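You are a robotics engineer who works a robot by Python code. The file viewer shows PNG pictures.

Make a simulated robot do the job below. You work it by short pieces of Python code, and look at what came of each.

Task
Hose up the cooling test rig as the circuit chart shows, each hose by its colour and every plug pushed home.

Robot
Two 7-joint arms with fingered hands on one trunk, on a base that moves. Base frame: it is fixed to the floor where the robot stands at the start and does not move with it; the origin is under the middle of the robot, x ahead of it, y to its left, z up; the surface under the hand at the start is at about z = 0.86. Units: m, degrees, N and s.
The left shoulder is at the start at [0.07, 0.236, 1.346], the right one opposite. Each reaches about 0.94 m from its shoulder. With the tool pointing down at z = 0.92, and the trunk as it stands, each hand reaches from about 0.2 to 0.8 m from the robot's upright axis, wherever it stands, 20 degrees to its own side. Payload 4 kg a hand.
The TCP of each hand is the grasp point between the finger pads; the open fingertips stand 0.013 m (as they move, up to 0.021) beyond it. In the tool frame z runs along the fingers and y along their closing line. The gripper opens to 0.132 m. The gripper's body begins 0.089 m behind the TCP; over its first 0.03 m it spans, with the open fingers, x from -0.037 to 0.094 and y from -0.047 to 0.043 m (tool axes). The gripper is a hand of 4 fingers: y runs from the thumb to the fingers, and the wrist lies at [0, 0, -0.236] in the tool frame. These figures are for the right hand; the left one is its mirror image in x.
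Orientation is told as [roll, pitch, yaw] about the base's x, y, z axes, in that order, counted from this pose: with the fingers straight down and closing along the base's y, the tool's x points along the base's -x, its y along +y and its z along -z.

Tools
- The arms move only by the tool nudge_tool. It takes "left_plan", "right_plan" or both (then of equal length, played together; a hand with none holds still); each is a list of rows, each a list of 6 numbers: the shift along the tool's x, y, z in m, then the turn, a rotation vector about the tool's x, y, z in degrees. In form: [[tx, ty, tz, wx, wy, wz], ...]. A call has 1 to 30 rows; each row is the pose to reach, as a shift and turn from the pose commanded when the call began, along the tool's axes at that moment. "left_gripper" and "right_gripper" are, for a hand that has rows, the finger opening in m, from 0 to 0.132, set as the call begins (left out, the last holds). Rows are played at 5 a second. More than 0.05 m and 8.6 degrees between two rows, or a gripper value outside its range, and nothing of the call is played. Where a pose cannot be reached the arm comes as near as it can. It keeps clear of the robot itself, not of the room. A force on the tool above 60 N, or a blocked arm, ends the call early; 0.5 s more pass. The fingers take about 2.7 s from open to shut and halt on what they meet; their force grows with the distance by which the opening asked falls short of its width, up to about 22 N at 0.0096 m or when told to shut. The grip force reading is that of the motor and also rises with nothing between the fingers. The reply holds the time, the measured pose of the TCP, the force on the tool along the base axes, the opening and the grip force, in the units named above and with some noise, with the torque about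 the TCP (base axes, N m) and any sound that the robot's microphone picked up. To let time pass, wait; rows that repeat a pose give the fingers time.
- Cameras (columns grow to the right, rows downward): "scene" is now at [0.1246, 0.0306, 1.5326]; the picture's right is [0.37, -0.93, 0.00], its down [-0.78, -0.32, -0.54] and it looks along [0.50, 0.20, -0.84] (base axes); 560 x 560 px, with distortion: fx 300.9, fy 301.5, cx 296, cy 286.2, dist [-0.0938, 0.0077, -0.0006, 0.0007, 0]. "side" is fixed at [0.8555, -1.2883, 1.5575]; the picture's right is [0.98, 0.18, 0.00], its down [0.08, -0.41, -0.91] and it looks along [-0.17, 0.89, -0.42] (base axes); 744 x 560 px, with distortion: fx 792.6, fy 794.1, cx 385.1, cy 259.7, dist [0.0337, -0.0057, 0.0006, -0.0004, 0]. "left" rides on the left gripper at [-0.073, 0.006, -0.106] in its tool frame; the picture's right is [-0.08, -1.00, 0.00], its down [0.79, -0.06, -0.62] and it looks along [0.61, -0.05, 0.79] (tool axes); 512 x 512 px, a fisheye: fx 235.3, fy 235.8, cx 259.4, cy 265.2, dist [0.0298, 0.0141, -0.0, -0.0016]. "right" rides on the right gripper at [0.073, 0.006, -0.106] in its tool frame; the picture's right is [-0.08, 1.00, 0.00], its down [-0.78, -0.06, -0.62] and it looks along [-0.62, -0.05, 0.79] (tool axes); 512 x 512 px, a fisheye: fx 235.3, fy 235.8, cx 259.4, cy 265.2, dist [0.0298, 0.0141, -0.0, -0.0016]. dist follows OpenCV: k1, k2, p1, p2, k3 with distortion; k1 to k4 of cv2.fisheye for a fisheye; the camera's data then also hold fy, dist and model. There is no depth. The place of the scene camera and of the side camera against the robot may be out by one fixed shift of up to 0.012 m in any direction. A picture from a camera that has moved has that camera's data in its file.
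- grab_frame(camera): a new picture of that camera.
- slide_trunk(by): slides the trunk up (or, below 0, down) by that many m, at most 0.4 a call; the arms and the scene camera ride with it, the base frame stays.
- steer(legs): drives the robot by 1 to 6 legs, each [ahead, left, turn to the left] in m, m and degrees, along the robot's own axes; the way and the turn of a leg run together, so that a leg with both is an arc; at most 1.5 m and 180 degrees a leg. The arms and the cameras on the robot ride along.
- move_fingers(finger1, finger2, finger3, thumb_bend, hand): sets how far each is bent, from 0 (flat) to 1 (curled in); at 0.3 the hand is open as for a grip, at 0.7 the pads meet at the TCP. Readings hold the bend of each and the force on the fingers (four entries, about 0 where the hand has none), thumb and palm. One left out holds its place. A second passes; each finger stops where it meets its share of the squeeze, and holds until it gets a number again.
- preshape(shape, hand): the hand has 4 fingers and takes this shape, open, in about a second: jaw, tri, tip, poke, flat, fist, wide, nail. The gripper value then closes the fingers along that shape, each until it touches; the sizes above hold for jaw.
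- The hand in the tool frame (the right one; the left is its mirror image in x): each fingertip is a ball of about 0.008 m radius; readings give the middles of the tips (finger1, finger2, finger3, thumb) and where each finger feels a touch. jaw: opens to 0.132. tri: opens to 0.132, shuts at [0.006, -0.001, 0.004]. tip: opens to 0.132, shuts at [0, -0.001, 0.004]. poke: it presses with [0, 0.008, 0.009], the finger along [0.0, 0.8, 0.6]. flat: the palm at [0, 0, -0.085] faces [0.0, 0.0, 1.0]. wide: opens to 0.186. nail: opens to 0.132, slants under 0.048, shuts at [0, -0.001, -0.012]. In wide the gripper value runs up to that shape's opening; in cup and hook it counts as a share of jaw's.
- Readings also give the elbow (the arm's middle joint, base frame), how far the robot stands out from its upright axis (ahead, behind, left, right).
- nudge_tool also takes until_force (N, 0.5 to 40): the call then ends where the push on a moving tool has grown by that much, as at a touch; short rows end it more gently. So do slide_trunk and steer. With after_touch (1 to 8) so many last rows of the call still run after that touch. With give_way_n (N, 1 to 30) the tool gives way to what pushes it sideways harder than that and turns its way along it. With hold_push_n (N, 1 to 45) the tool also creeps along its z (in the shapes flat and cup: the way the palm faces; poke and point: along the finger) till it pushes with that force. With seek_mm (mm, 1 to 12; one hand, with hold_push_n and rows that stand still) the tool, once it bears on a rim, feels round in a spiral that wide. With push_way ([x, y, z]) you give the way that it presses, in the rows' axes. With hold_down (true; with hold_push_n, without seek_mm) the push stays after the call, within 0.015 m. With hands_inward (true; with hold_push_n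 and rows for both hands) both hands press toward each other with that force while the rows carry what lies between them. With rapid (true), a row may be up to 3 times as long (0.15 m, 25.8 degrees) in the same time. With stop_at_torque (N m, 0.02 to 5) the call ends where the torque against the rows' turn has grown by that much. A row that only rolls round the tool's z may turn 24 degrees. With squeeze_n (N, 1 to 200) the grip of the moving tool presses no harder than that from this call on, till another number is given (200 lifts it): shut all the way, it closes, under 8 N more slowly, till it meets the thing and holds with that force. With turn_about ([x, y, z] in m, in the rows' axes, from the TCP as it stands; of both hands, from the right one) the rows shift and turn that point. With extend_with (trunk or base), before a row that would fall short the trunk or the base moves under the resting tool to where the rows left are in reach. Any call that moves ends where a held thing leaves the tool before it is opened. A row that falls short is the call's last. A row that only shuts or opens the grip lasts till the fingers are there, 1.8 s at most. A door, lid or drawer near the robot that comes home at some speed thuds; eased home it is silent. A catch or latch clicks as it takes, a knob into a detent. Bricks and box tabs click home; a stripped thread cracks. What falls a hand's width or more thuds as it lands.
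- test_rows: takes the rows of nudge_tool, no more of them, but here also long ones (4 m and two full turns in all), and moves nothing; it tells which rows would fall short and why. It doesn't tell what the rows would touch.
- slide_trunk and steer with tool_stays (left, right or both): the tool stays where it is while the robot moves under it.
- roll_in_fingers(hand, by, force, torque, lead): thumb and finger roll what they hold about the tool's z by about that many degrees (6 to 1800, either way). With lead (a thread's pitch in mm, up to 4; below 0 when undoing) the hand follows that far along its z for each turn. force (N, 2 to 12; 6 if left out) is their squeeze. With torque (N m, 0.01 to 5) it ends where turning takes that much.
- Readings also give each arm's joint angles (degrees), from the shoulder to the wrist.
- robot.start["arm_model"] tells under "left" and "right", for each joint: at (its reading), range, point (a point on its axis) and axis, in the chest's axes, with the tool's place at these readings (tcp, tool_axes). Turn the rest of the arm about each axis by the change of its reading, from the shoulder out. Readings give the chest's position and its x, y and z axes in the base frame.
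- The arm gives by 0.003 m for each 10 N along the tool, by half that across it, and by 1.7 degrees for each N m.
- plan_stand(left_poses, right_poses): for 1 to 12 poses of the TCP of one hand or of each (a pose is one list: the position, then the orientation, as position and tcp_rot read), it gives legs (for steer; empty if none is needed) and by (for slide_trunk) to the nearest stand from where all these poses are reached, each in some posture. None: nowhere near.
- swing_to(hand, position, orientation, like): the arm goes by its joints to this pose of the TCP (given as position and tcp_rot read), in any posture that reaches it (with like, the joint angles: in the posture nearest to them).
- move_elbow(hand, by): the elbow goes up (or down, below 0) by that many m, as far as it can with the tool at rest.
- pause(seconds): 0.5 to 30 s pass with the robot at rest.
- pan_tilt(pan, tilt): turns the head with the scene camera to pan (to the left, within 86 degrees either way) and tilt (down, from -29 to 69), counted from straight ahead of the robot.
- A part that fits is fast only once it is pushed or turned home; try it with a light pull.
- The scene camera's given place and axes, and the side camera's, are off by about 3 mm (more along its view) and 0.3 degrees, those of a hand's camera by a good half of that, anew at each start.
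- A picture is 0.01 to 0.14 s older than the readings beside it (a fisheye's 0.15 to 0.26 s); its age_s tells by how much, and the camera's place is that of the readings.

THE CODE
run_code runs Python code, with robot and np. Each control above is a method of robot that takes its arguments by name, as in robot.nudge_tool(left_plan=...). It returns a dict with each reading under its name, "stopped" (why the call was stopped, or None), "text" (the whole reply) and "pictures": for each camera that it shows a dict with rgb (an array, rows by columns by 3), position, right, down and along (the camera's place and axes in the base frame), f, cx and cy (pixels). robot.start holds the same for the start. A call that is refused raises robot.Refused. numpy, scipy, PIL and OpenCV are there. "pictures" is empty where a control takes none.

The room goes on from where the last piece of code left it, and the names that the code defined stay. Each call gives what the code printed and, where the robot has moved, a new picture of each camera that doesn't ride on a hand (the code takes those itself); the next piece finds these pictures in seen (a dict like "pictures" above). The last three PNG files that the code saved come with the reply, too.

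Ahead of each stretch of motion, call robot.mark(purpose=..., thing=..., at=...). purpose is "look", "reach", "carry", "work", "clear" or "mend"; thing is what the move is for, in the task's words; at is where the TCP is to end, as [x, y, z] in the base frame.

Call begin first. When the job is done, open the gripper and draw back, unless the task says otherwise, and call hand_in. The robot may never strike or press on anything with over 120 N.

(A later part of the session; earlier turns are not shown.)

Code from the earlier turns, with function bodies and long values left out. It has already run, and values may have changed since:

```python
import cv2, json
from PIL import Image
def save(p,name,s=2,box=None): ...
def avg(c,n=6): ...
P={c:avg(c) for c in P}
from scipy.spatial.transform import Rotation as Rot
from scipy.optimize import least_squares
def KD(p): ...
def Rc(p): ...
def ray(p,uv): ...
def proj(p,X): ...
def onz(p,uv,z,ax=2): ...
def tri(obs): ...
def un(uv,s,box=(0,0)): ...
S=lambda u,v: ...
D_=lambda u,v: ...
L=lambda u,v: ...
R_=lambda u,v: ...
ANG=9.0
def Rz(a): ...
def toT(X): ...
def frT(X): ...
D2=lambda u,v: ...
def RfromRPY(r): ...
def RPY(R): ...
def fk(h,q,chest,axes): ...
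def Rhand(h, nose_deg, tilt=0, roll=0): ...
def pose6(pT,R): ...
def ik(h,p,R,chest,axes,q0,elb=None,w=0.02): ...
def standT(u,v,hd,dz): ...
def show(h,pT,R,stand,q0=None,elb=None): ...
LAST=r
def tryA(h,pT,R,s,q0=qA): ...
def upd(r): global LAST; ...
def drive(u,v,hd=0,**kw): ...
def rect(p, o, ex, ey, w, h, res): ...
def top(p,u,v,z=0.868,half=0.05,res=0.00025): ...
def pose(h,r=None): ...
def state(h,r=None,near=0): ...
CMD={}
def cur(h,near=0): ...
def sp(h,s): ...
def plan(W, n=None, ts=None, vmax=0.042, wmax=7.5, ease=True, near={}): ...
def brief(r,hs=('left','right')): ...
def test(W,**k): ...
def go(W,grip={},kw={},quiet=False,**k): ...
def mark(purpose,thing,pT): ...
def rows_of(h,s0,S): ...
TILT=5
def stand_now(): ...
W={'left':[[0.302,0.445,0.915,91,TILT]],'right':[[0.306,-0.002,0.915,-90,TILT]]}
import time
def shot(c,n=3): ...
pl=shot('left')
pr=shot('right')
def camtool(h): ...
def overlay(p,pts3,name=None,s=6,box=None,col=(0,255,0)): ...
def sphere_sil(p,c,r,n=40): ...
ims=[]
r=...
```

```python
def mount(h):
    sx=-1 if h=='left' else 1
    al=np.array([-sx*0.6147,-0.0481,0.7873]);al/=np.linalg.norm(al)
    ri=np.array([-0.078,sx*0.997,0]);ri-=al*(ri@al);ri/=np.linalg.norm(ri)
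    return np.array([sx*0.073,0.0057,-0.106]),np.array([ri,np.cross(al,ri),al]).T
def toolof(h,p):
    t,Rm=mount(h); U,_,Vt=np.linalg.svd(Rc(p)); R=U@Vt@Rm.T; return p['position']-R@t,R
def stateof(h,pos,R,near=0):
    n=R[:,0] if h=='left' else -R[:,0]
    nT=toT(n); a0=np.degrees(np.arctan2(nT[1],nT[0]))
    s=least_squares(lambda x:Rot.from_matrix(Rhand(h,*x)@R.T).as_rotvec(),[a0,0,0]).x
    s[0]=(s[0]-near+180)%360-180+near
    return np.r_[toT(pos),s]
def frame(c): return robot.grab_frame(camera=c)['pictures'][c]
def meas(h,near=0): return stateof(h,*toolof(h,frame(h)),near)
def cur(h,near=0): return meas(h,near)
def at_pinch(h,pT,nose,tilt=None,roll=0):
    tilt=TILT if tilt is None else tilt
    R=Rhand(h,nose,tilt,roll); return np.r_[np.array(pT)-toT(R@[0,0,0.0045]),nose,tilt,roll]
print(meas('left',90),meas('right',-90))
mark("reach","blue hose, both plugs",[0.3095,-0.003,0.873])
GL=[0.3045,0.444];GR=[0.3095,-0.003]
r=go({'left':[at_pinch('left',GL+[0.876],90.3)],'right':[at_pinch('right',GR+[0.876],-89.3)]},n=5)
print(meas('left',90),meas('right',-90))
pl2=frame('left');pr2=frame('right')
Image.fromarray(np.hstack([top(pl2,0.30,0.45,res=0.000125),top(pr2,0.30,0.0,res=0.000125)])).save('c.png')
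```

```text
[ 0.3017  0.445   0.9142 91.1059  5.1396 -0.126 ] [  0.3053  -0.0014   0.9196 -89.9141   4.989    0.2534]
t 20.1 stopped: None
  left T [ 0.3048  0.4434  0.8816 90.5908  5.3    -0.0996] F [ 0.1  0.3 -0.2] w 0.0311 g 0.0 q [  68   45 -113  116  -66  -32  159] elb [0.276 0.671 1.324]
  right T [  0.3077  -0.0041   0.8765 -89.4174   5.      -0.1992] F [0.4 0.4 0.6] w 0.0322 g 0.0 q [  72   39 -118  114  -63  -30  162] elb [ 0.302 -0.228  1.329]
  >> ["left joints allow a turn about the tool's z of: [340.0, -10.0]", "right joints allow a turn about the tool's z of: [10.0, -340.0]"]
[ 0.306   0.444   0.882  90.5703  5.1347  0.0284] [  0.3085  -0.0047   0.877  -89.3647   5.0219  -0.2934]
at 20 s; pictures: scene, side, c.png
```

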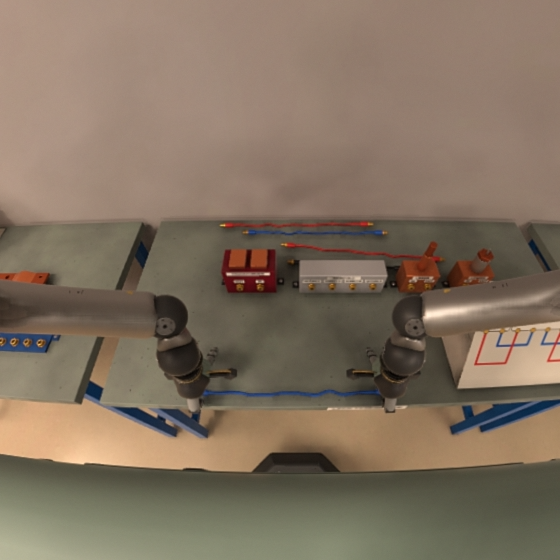

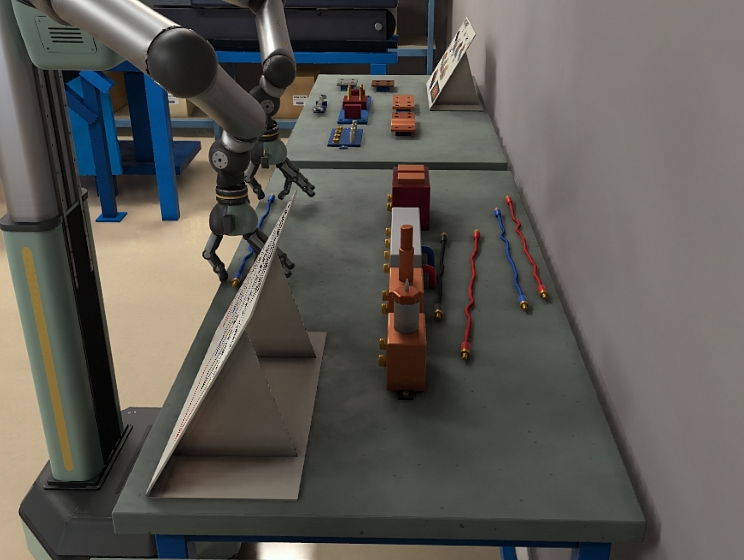

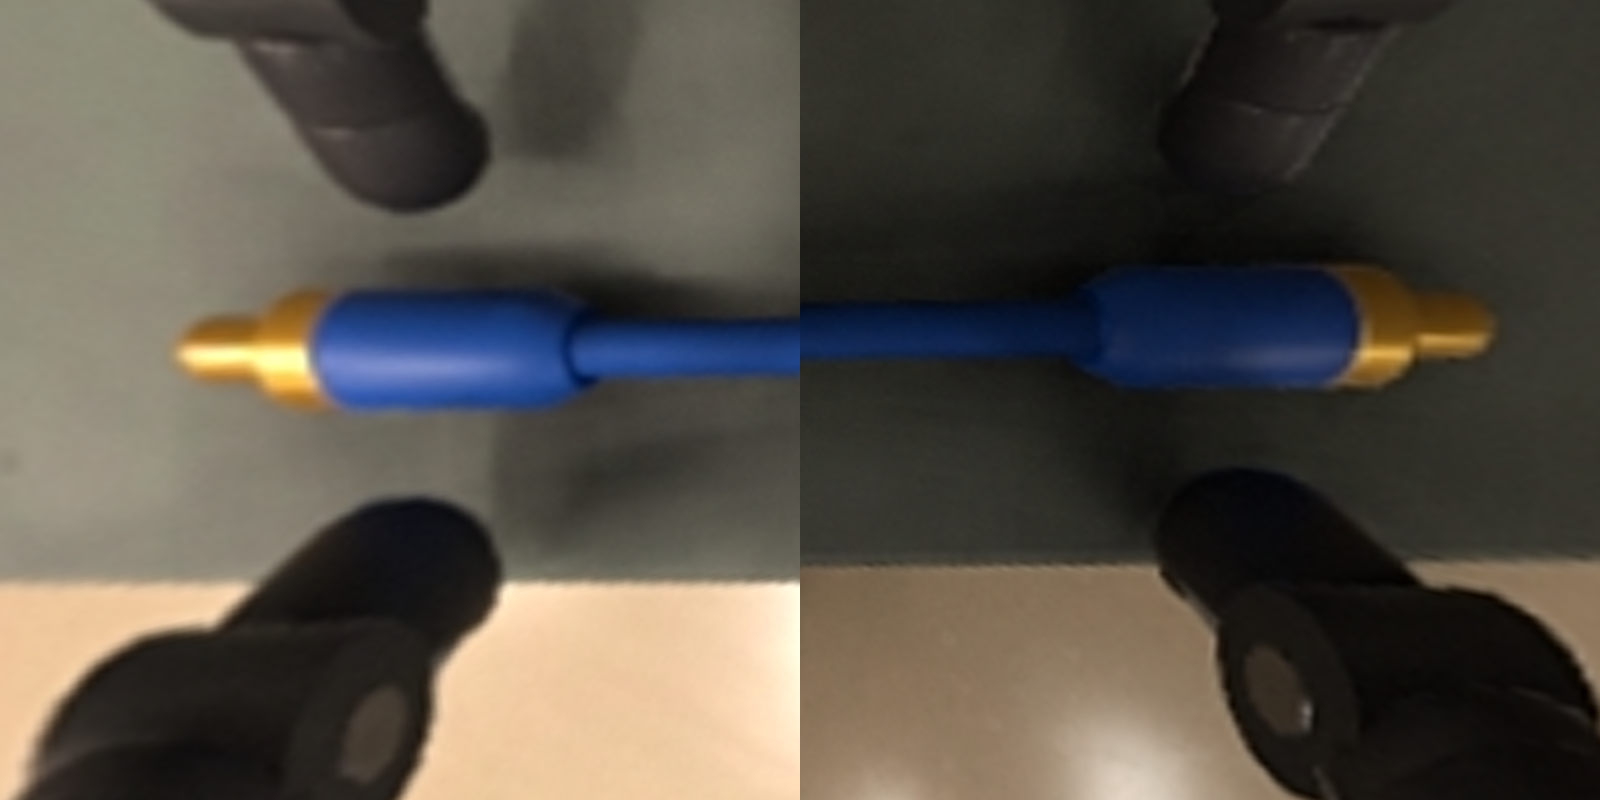

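```python
def wrap(a,near): return (a-near+180)%360-180+near
def meas2(h,near=0): return 0.6*meas(h,near)+0.4*state(h,near=near)
def cur(h,near=0):
    if h in CMD:
        c=CMD[h].copy(); c[3]=wrap(c[3],near); return c
    return meas2(h,near)
def sync(h,gain=0.5):
    if h not in CMD: CMD[h]=meas2(h); return
    m=meas2(h,CMD[h][3]); d=m-CMD[h]
    if np.linalg.norm(d[:3])<0.004 and np.abs(d[3:]).max()<1.5: CMD[h]=CMD[h]+gain*d
    else: print('   !! off command',h,d.round(4))
def go(W,grip={},kw={},quiet=False,free=True,**k):
    s0,S=plan(W,**k); N=len(next(iter(S.values())))
    parts=np.array_split(np.arange(N),int(np.ceil(N/30)))
    for j,idx in enumerate(parts):
        a={h+'_plan':rows_of(h,s0[h],S[h][idx]) for h in W}
        if j==0: a.update({h+'_gripper':g for h,g in grip.items()})
        r=upd(robot.nudge_tool(**a,**kw))
        for h in W: s0[h]=S[h][idx[-1]]; CMD[h]=s0[h].copy()
        if r['stopped']:
            for h in W: CMD.pop(h,None)
            break
    if not quiet: brief(r,list(W))
    if free and not r['stopped']:
        for h in W: sync(h)
    return r
CMD['left']=np.array([0.3054,0.4437,0.8816,90.5,5.1,0]);CMD['right']=np.array([0.3088,-0.0042,0.8765,-89.4,5.0,-0.1])
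r=go({'left':[[0.3056,0.4437,0.8765,90.4,5,0],[0.3056,0.4437,0.8675,90.4,5,0]],'right':[[0.3093,-0.0038,0.876,-89.4,5,0],[0.3093,-0.0038,0.8675,-89.4,5,0]]},n=8,ease=False,kw=dict(until_force=2.5))
print(r['left_finger forces'],r['right_finger forces'])
print(meas('left',90),meas('right',-90))
print(r['text'])
```

```text
t 21.8 stopped: stopped in row 6 (left hand): the force on the tool changed by as much as was asked; the commanded pose now lies on the row's line, as far along as the tool got
  left T [ 0.3043  0.4433  0.8759 90.8082  4.7     0.0997] F [-0.2 -0.2  0.9] w 0.0309 g 0.0 q [  67   46 -113  115  -64  -32  157] elb [0.276 0.671 1.319]
  right T [  0.3081  -0.0036   0.876  -89.4171   4.9     -0.1993] F [ 0.3  0.5 -0.3] w 0.0323 g 0.0 q [  71   39 -118  114  -63  -30  162] elb [ 0.306 -0.228  1.33 ]
  >> ["left joints allow a turn about the tool's z of: [340.0, -20.0]", "right joints allow a turn about the tool's z of: [10.0, -340.0]", "stopped in row 6 (left hand): the force on the tool changed by as much as was asked; the commanded pose now lies on the row's line, as far along as the tool got"]
[0.0, 0.0, 0.0, 0.0, 0.1, 0.1] [0.0, 0.0, 0.0, 0.0, 0.1, 0.0]
[ 0.3035  0.4441  0.8764 90.6306  4.7278  0.0042] [  0.3098  -0.0032   0.8774 -89.3573   5.112   -0.1108]
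time_s: 21.8
left_position: [0.2312, 0.4854, 0.8759]
left_tcp_rot: [-0.1, 4.7, -80.2]
left_wrist_force: [-0.2, -0.2, 0.9]
left_moment: [0.01, 0.0, -0.02]
left_grip_width: 0.0309
left_gripper_force: 0.0
left_shape: tip
left_bend: [0.01, 0.6, 0.01, 0.6]
left_finger forces: [0.0, 0.0, 0.0, 0.0, 0.1, 0.1]
left_fingertips: [[-0.0231, 0.1019, -0.0125], [-0.0005, 0.0238, 0.0057], [0.0227, 0.1022, -0.0126], [0.0004, -0.0258, 0.0042]]
left_joint angles: [67.0, 45.5, -112.8, 114.7, -64.0, -32.5, 157.1]
left_elbow: [0.1675, 0.706, 1.3191]
right_position: [0.3049, 0.0446, 0.876]
right_tcp_rot: [-0.2, -4.9, -80.4]
right_wrist_force: [0.2, 0.5, -0.3]
right_moment: [-0.01, 0.0, 0.0]
right_grip_width: 0.0323
right_gripper_force: 0.0
right_shape: tip
right_bend: [0.01, 0.6, 0.01, 0.6]
right_finger forces: [0.0, 0.0, 0.0, 0.0, 0.1, 0.0]
right_fingertips: [[0.0231, 0.1029, -0.0116], [0.0003, 0.0238, 0.005], [-0.0231, 0.1027, -0.0115], [-0.0005, -0.0262, 0.0027]]
right_joint angles: [71.4, 39.2, -118.3, 113.9, -62.9, -30.3, 162.1]
right_elbow: [0.338, -0.1772, 1.3299]
left joints allow a turn about the tool's z of: [340.0, -20.0]
right joints allow a turn about the tool's z of: [10.0, -340.0]
trunk travel left (down, up): [-0.913, 0.027]
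robot x, y, heading: [-0.063, 0.1978, 9.0]
stands out: [0.455, 0.288, 0.54, 0.512]
chest position: [-0.06, 0.1998, 1.4341]
chest axes: [[0.9873, 0.1585, -0.0032], [-0.1585, 0.9874, -0.0002], [0.0031, 0.0007, 1.0]]
head pan, tilt: [0.0, 55.0]
stopped in row 6 (left hand): the force on the tool changed by as much as was asked; the commanded pose now lies on the row's line, as far along as the tool got
at 22 s; pictures: scene, side
```

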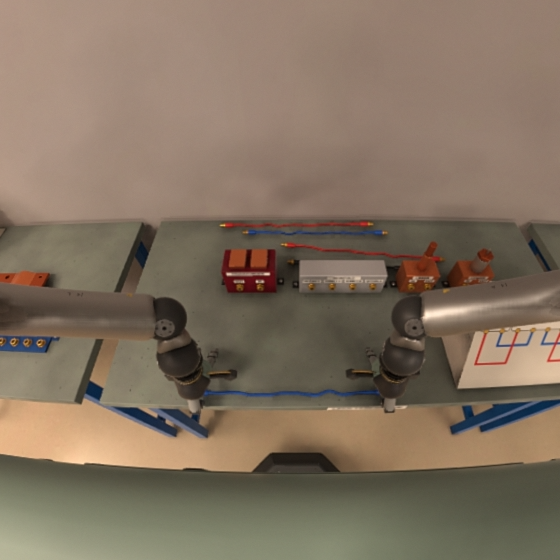

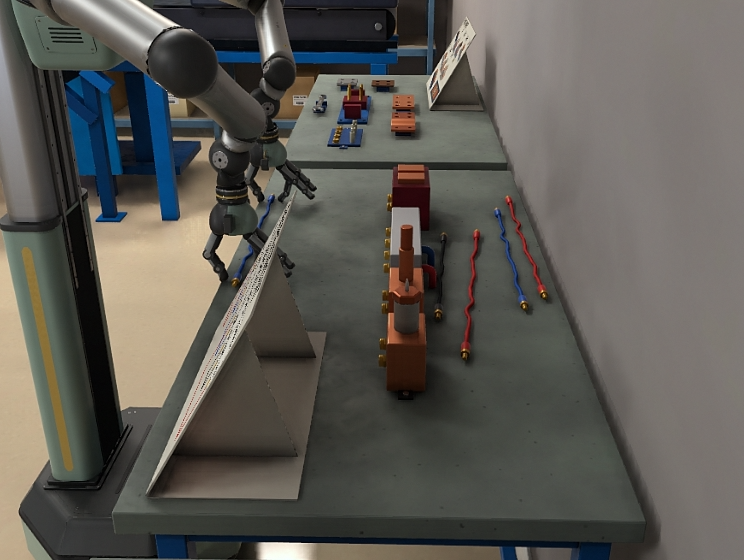

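```python
def shut(hs,g=0.0,n=1,**kw):
    a={}
    for h in hs: a[h+'_plan']=[[0,0,0,0,0,0]]*n; a[h+'_gripper']=g
    r=upd(robot.nudge_tool(**a,**kw)); brief(r,hs)
    for h in hs: print('  ',h,'ff',r[h+'_finger forces'],'tips',r[h+'_fingertips'][1],r[h+'_fingertips'][3],{k:v for k,v in r.items() if 'touch' in k and h in k})
    return r
r=shut(['left','right'],0.0,2)
def crop(h,p=None,s=6,box=(190,170,330,290)):
    p=p or frame(h)
    im=cv2.resize(p['rgb'][box[1]:box[3],box[0]:box[2]],None,fx=s,fy=s,interpolation=cv2.INTER_CUBIC)
    return np.clip(255*(im/255.)**0.75,0,255).astype(np.uint8)
time.sleep(0.3)
G0={h:frame(h) for h in ['left','right']}
Image.fromarray(np.hstack([crop(h,G0[h]) for h in G0])).save('a.png')
```

```text
t 23.9 stopped: None
  left T [ 0.3041  0.4432  0.8759 90.7     4.7    -0.    ] F [-0.5 -0.   0.7] w 0.01 g 22.5 q [  67   46 -113  115  -64  -32  157] elb [0.276 0.671 1.319]
  right T [  0.308   -0.0037   0.876  -89.4171   4.9     -0.1993] F [ 0.8 -0.2 -0.5] w 0.0101 g 22.2 q [  71   39 -118  114  -63  -30  162] elb [ 0.306 -0.228  1.33 ]
  >> ["left joints allow a turn about the tool's z of: [340.0, -20.0]", "right joints allow a turn about the tool's z of: [10.0, -340.0]"]
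   left ff [0.1, 19.1, 0.1, 0.1, 19.2, 0.0] tips [-0.0004, 0.011, 0.0055] [0.0002, -0.0139, 0.0027] {'left_touch': [None, [-0.0003, 0.0062, 0.0064], None, [0.0002, -0.0082, 0.0046]]}
   right ff [0.0, 18.3, 0.0, 0.0, 18.4, 0.1] tips [-0.0001, 0.01, 0.0052] [0.0007, -0.0141, 0.0032] {'right_touch': [None, [0.0002, 0.0067, 0.0055], None, [0.0004, -0.008, 0.005]]}
at 24 s; pictures: scene, side, a.png
```

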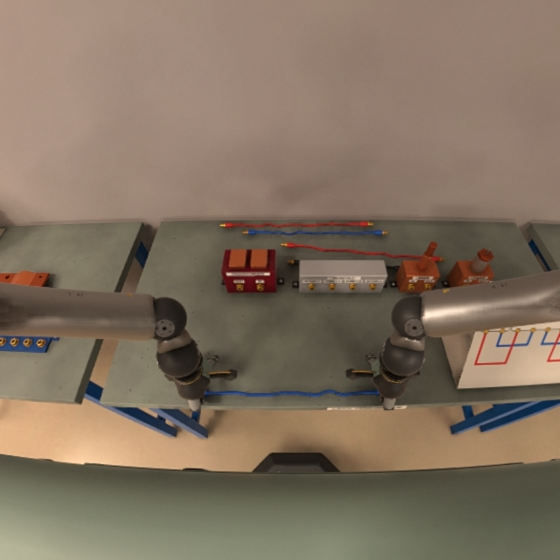

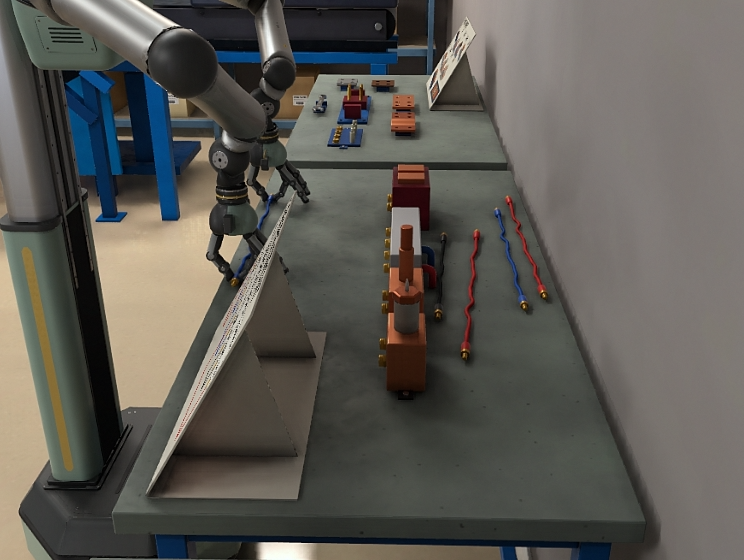

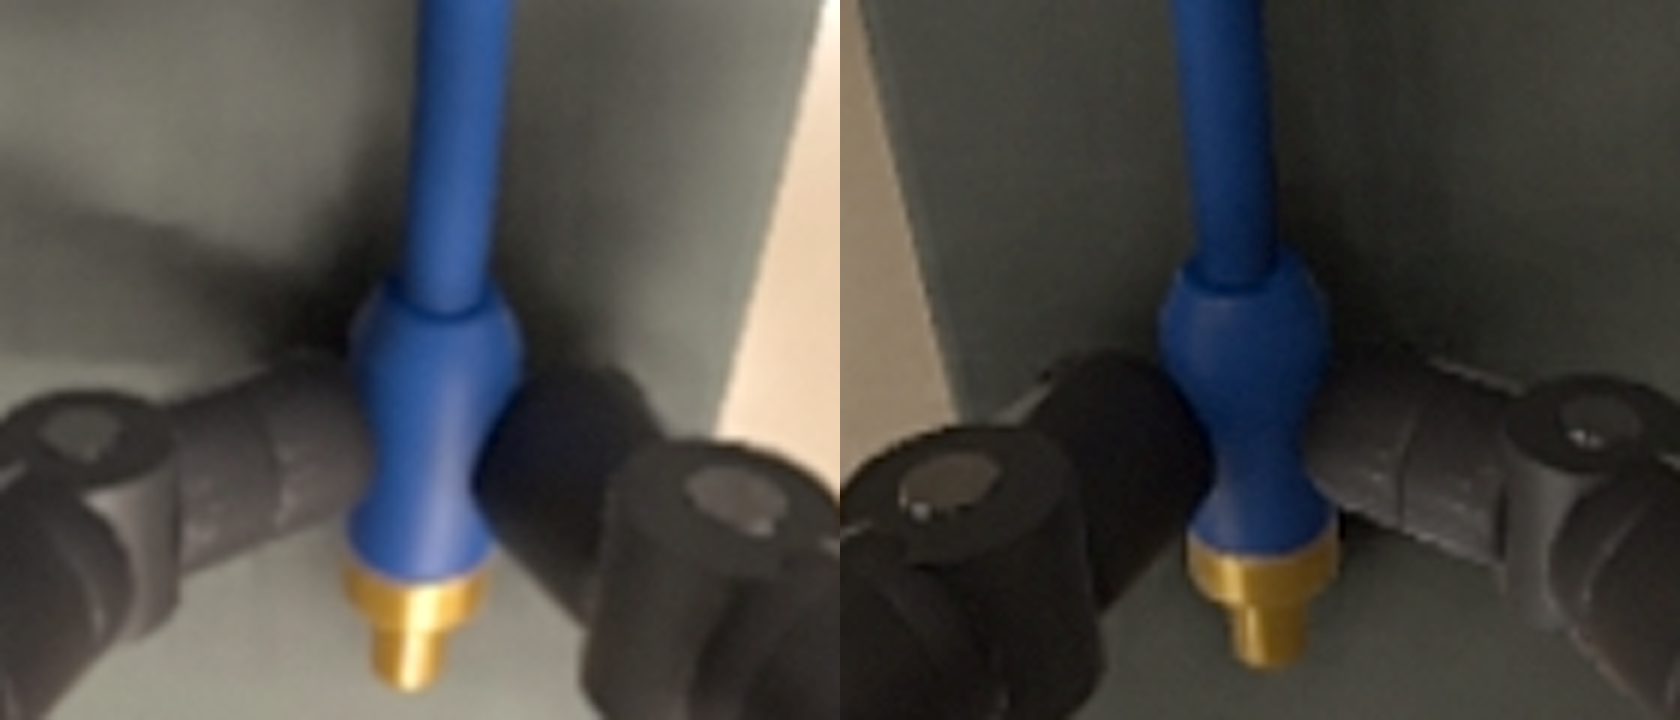

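```python
PIN=np.array([0,-0.0008,0.007])
def at_pinch(h,pT,nose,tilt=None,roll=0):
    tilt=TILT if tilt is None else tilt
    R=Rhand(h,nose,tilt,roll); return np.r_[np.array(pT)-toT(R@PIN),nose,tilt,roll]
PORT=dict(To=[0.601,0.3758,0.901],Ti=[0.601,0.3148,0.901],M1=[0.601,0.1651,0.901],M2=[0.601,0.1058,0.901],M3=[0.601,0.0456,0.901],M4=[0.601,-0.0148,0.901],U1=[0.601,-0.1292,0.901],U2=[0.601,-0.1802,0.901],L1=[0.601,-0.3014,0.901],L2=[0.601,-0.352,0.901])
W={'left':[at_pinch('left',[0.315,0.432,0.895],80),at_pinch('left',[0.43,0.365,0.915],32),at_pinch('left',[0.545,0.315,0.903],0)],
   'right':[at_pinch('right',[0.32,0.006,0.895],-80),at_pinch('right',[0.42,0.04,0.915],-35),at_pinch('right',[0.52,0.06,0.908],-3)]}
test(W)
mark("carry","blue hose to TRANSFORMER IN and SUPPLY A",W['left'][-1])
r=go(W,n=20)
time.sleep(0.4)
G1={h:frame(h) for h in ['left','right']}
Image.fromarray(np.hstack([crop(h,G1[h],box=(190,190,330,330)) for h in G1])).save('a.png')
save(G1['left']['rgb'][::-1,::-1].copy(),'b.png');save(G1['right']['rgb'][::-1,::-1].copy(),'c.png')
```

```text
15 rows: every row is in reach
left fingertips at the last pose, as now bent (base frame): [[0.48, 0.305, 0.907], [0.491, 0.384, 0.903], [0.525, 0.314, 0.91], [0.487, 0.409, 0.905]]
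right fingertips at the last pose, as now bent (base frame): [[0.471, 0.228, 0.914], [0.503, 0.152, 0.909], [0.517, 0.233, 0.918], [0.506, 0.128, 0.911]]
t 28.6 stopped: None
  left T [0.5445 0.3128 0.9085 0.     0.     0.    ] F [ 0.2 -0.2 -0.8] w 0.0101 g 21.6 q [  81   16 -116   74  -57   -6   60] elb [0.373 0.512 1.365]
  right T [ 0.5198  0.061   0.9134 -2.9087  5.     -0.0996] F [0.2 0.3 0.4] w 0.0098 g 22.2 q [  85   22 -122   84  -54   -6   66] elb [ 0.365 -0.134  1.389]
  >> ["left joints allow a turn about the tool's z of: [250.0, -130.0]", "right joints allow a turn about the tool's z of: [120.0, -250.0]"]
   !! off command left [ 0.0004 -0.0009 -0.001   0.009  -1.799   0.1495]
at 29 s; pictures: scene, side, a.png, b.png, c.png
```

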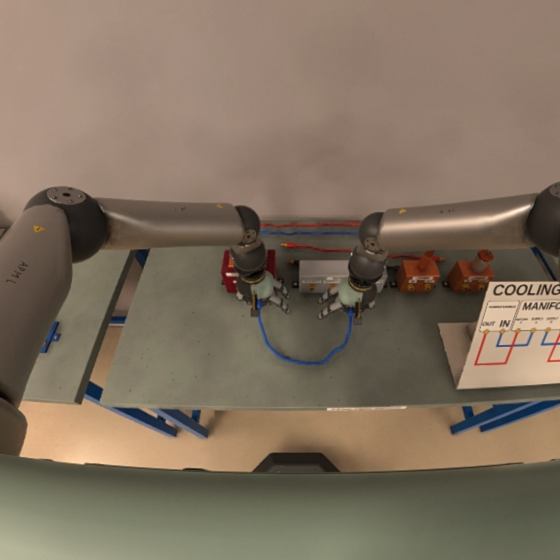

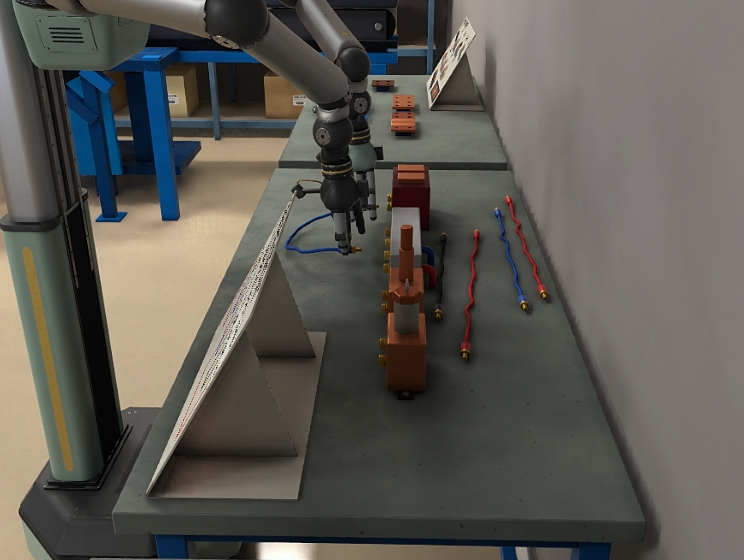

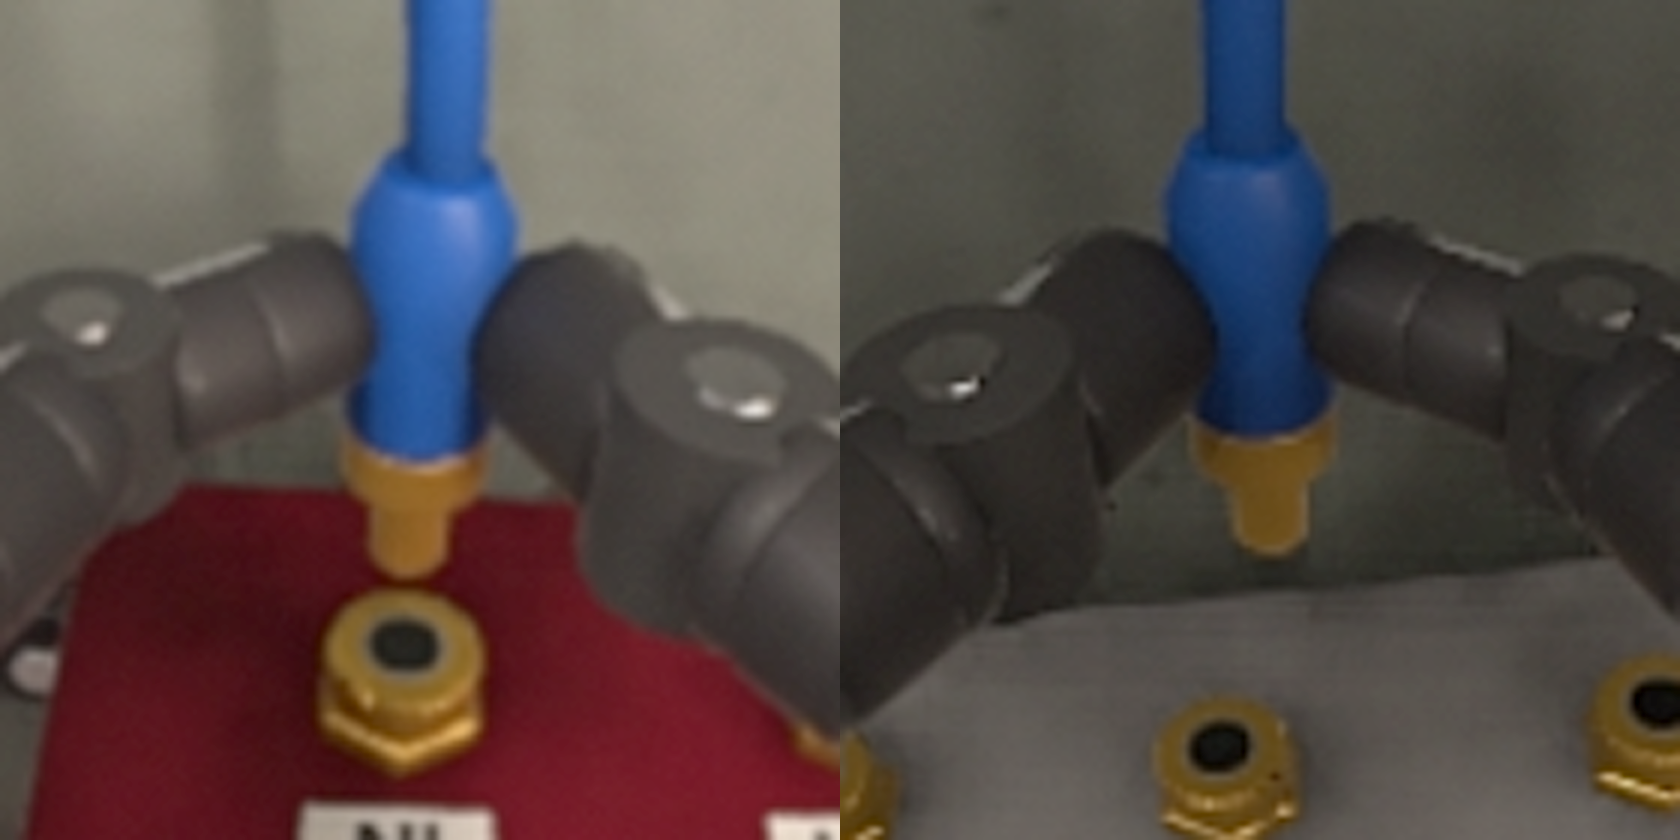

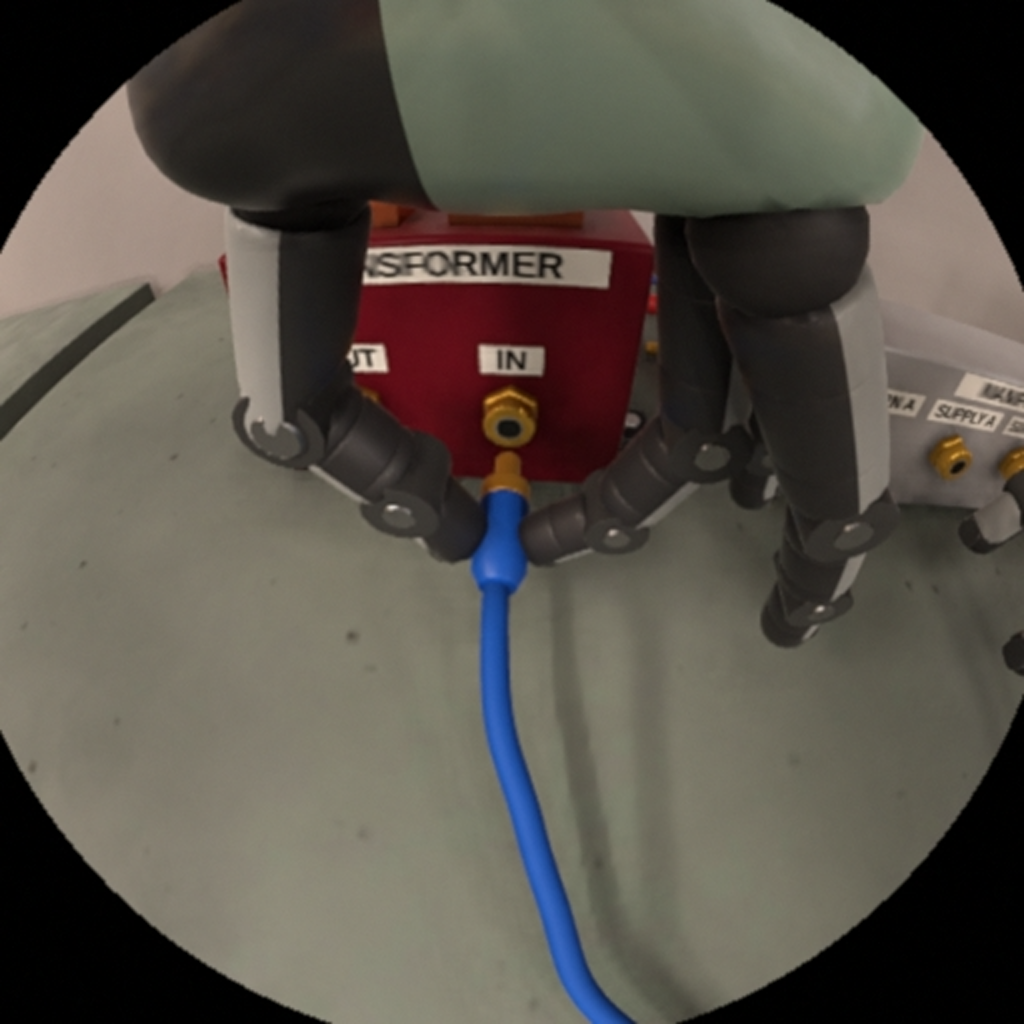

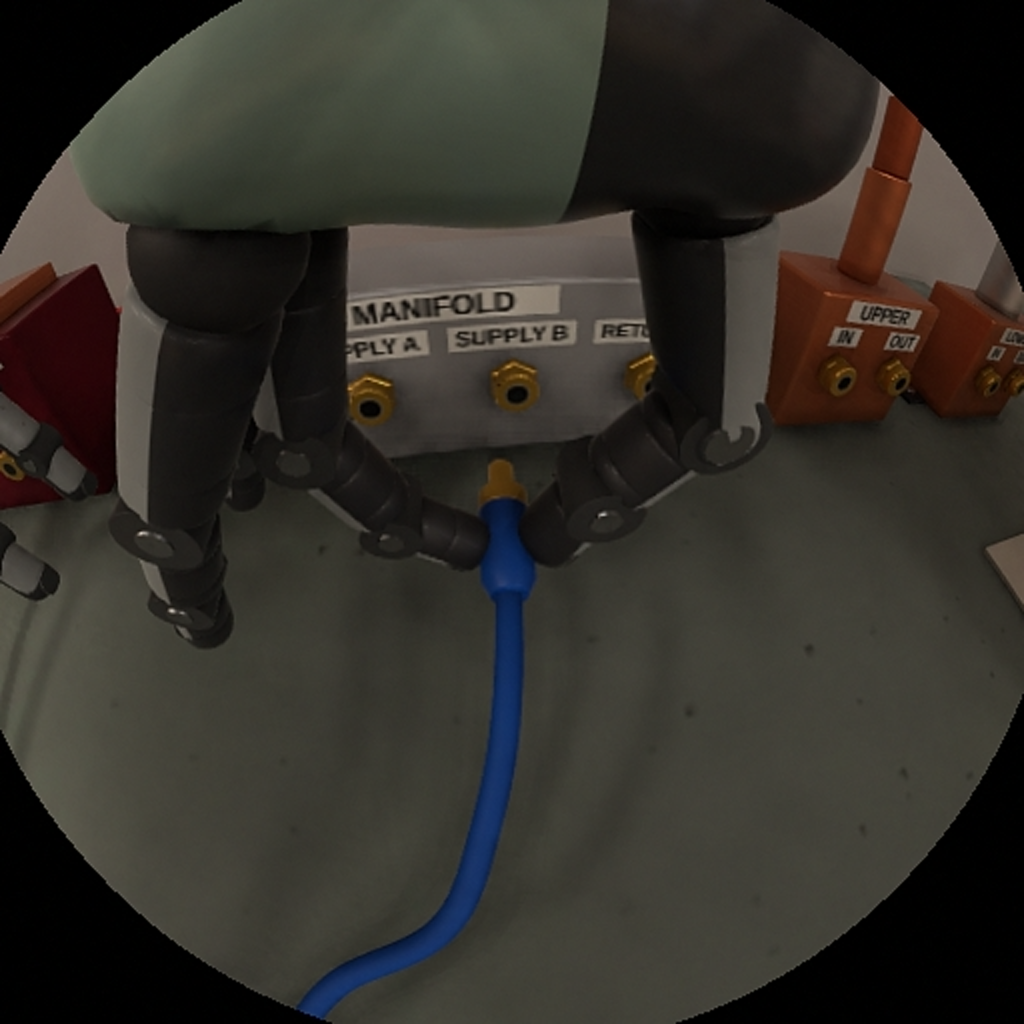

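```python
def stateof(h,pos,R,near=0):
    B=Rz(-ANG)@Rhand(h,0,0,0)
    a,ro,t=Rot.from_matrix(R@B.T).as_euler('ZXY',degrees=True)
    return np.r_[toT(pos),wrap(a-ANG,near),-t,ro]
def state(h,r=None,near=0): return stateof(h,*pose(h,r),near)
print(state('left'),meas('left'),CMD)
from scipy.ndimage import map_coordinates, gaussian_filter
from scipy.spatial import cKDTree
PROF=dict(rt=2.6,st=2.0,rn=4.0,sc=14.0,rc=7.5,sb=20.5,rs=7.5,se=46.0,L=52.0,rr=5.0)
def stations(q):
    S=[(0,q['rt']),(q['st'],q['rn'])]+[(s,q['rn']) for s in np.linspace(q['st'],q['sc'],9)[1:]]
    S+=[(s,q['rc']) for s in np.linspace(q['sc'],q['sb'],5)]+[(s,q['rs']) for s in np.linspace(q['sb'],q['se'],14)]
    S+=[(q['se']+(q['L']-q['se'])*t,q['rs']+(q['rr']-q['rs'])*t) for t in (.25,.5,.75,1)]
    return np.array(S)*1e-3
TH=np.linspace(0,2*np.pi,72,endpoint=False)
def surf(tip,d,q):
    S=stations(q); a=np.cross(d,[0,0,1.]); a/=np.linalg.norm(a); b=np.cross(a,d)
    N=np.outer(np.cos(TH),a)+np.outer(np.sin(TH),b)
    return tip-S[:,0,None,None]*d+S[:,1,None,None]*N[None],N,S
def contour(p,tip,d,q,skip=None):
    X,N,S=surf(tip,d,q); U=proj(p,X.reshape(-1,3)).reshape(len(S),-1,2)
    o=U.reshape(-1,2).min(0)-3; k=8; sz=((U.reshape(-1,2).max(0)+3-o)*k).astype(int)
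    m=np.zeros((sz[1],sz[0]),np.uint8)
    for i in range(len(S)-1): cv2.fillConvexPoly(m,cv2.convexHull(np.round((U[i:i+2].reshape(-1,2)-o)*k).astype(np.int32)),1)
    c=max(cv2.findContours(m,cv2.RETR_EXTERNAL,cv2.CHAIN_APPROX_NONE)[0],key=len)[:,0].astype(float)
    t=np.roll(c,-6,0)-np.roll(c,6,0); t/=np.linalg.norm(t,axis=1)[:,None]; n=np.c_[-t[:,1],t[:,0]]
    c=c[::7]/k+o; n=n[::7]
    idx=cKDTree(U.reshape(-1,2)).query(c)[1]; si=idx//72; s=S[si,0]*1e3
    ax=proj(p,tip-S[-1,0]*d); axd=ax-proj(p,tip); axd/=np.linalg.norm(axd); px=p['f']/np.linalg.norm(tip-S[-1,0]*d-p['position'])
    Uc=U.reshape(-1,2)[idx]; lat=np.abs((Uc-ax)@[-axd[1],axd[0]])
    keep=~((s>q['se'])&(lat<0.0047*px))
    if skip: keep&=~((s>skip[0])&(s<skip[1]))
    idx=idx[keep]; n=n[keep]
    ib=15  # first sleeve station: boundary arc
    v=p['position']-X[ib]; v/=np.linalg.norm(v,axis=1)[:,None]; j=np.where((v*N).sum(1)>0.35)[0][::2]
    tt=U[ib,(j+1)%72]-U[ib,(j-1)%72]; tt/=np.linalg.norm(tt,axis=1)[:,None]
    return np.r_[idx,ib*72+j],np.vstack([n,np.c_[-tt[:,1],tt[:,0]]])
def feat(p):
    im=p['rgb'].astype(float)+12; l=np.log(im); m=l.mean(2,keepdims=True)
    return np.concatenate([l-m,0.45*m],2)
def edges(F,U,n,w=2.5):
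    t=np.arange(-w,w+.01,.125); out=[]
    def samp(dt): 
        Q=U[:,None,:]+(t+dt)[None,:,None]*n[:,None,:]
        return np.stack([map_coordinates(F[...,c],[Q[...,1],Q[...,0]],order=3,prefilter=False) for c in range(F.shape[2])],-1)
    g=np.linalg.norm(samp(.5)-samp(-.5),axis=2); g=g*np.exp(-(t/(2*w))**2)
    j=g.argmax(1); ok=(j>0)&(j<len(t)-1)
    return U+t[j][:,None]*n,ok*np.clip(g.max(1)/0.08,0,1)
def dirv(yaw,pit): 
    a=np.radians(yaw+ANG);b=np.radians(pit); return np.array([np.cos(a)*np.cos(b),np.sin(a)*np.cos(b),np.sin(b)])
def fitplug(p,x0,mk,prior=lambda x:[],skip=None,q=None,ws=(5,4,3,2,1.5)):
    F=feat(p); x=np.array(x0,float); q=q or PROF
    for w in ws:
        idx,n=contour(p,*mk(x),q,skip)
        f=lambda x:proj(p,surf(*mk(x),q)[0].reshape(-1,3)[idx])
        E,wt=edges(F,f(x),n,w)
        s=least_squares(lambda x:np.r_[((f(x)-E)*n).sum(1)*wt,prior(x)],x,loss='soft_l1',f_scale=0.5,diff_step=None,x_scale=1.0)
        x=s.x
    res=((f(x)-E)*n).sum(1)[wt>0.3]
    return x,np.sqrt(np.mean(res**2)),surf(*mk(x),q)[0].reshape(-1,3)[idx],(idx,n,E,wt)
# plug lying on the bench: x = tip u,v (mm), yaw
ZP=0.868
mk_lie=lambda x:(frT([x[0]*1e-3,x[1]*1e-3,ZP]),dirv(x[2],0))
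cases=[(pl,[305,478,90],None),(pl2,[306,478,90],None),(G0['left'],[305,478,90],(21,44)),(pr,[309,-37,-89],None),(pr2,[309,-37,-89],None),(G0['right'],[309,-37,-89],(21,44))]
for it in range(2):
    out=[fitplug(p,x0,mk_lie,skip=sk) for p,x0,sk in cases]
    keys=list(PROF)
    def f(z):
        q=dict(zip(keys,z[:len(keys)])); R=[]
        for i,(c,o) in enumerate(zip(cases,out)):
            idx,n,E,wt=o[3]; R.append(((proj(c[0],surf(*mk_lie(z[len(keys)+3*i:][:3]),q)[0].reshape(-1,3)[idx])-E)*n).sum(1)*wt)
        return np.r_[np.concatenate(R),(z[:len(keys)]-[PROF[k] for k in keys])*0.5]
    z=least_squares(f,np.r_[[PROF[k] for k in keys],np.concatenate([o[0] for o in out])],loss='soft_l1',f_scale=.5).x
    PROF=dict(zip(keys,z[:len(keys)].round(2))); print(PROF)
    cases=[(c[0],z[len(keys)+3*i:][:3],c[2]) for i,c in enumerate(cases)]
out=[fitplug(p,x0,mk_lie,skip=sk,ws=(2,1.5)) for p,x0,sk in cases]
for o in out: print(o[0],o[1])
ims=[overlay(c[0],o[2],s=5)[:,100:600] for c,o in zip(cases,out)]
Image.fromarray(np.vstack([np.hstack(ims[:3]),np.hstack(ims[3:])])).save('a.png')
save(frame('side'),'b.png',12,(330,180,420,270))
```

```text
[0.5445 0.3128 0.9085 0.0188 5.4    0.1991] [0.5449 0.3137 0.9093 0.0149 5.335  0.2492] {'left': array([0.5444, 0.3142, 0.91  , 0.    , 5.    , 0.    ]), 'right': array([ 0.5196,  0.0608,  0.9139, -2.9324,  4.9937, -0.0312])}
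{'rt': np.float64(2.58), 'st': np.float64(1.96), 'rn': np.float64(3.9), 'sc': np.float64(13.77), 'rc': np.float64(7.31), 'sb': np.float64(20.78), 'rs': np.float64(7.41), 'se': np.float64(45.13), 'L': np.float64(51.22), 'rr': np.float64(4.64)}
{'rt': np.float64(2.63), 'st': np.float64(1.85), 'rn': np.float64(3.86), 'sc': np.float64(13.53), 'rc': np.float64(7.19), 'sb': np.float64(20.82), 'rs': np.float64(7.37), 'se': np.float64(44.54), 'L': np.float64(50.51), 'rr': np.float64(4.49)}
[304.644  475.2337  90.9753] 0.35066328376970685
[306.0419 475.5696  90.5506] 0.36480089394925747
[301.9112 477.2917  90.3505] 0.3594839523148445
[309.4543 -33.6847 -89.9102] 0.38288219244315047
[309.0419 -34.0175 -90.1844] 0.3688421646202539
[308.6856 -34.5032 -90.2813] 0.44636710924267214
at 29 s; pictures: a.png, b.png
```

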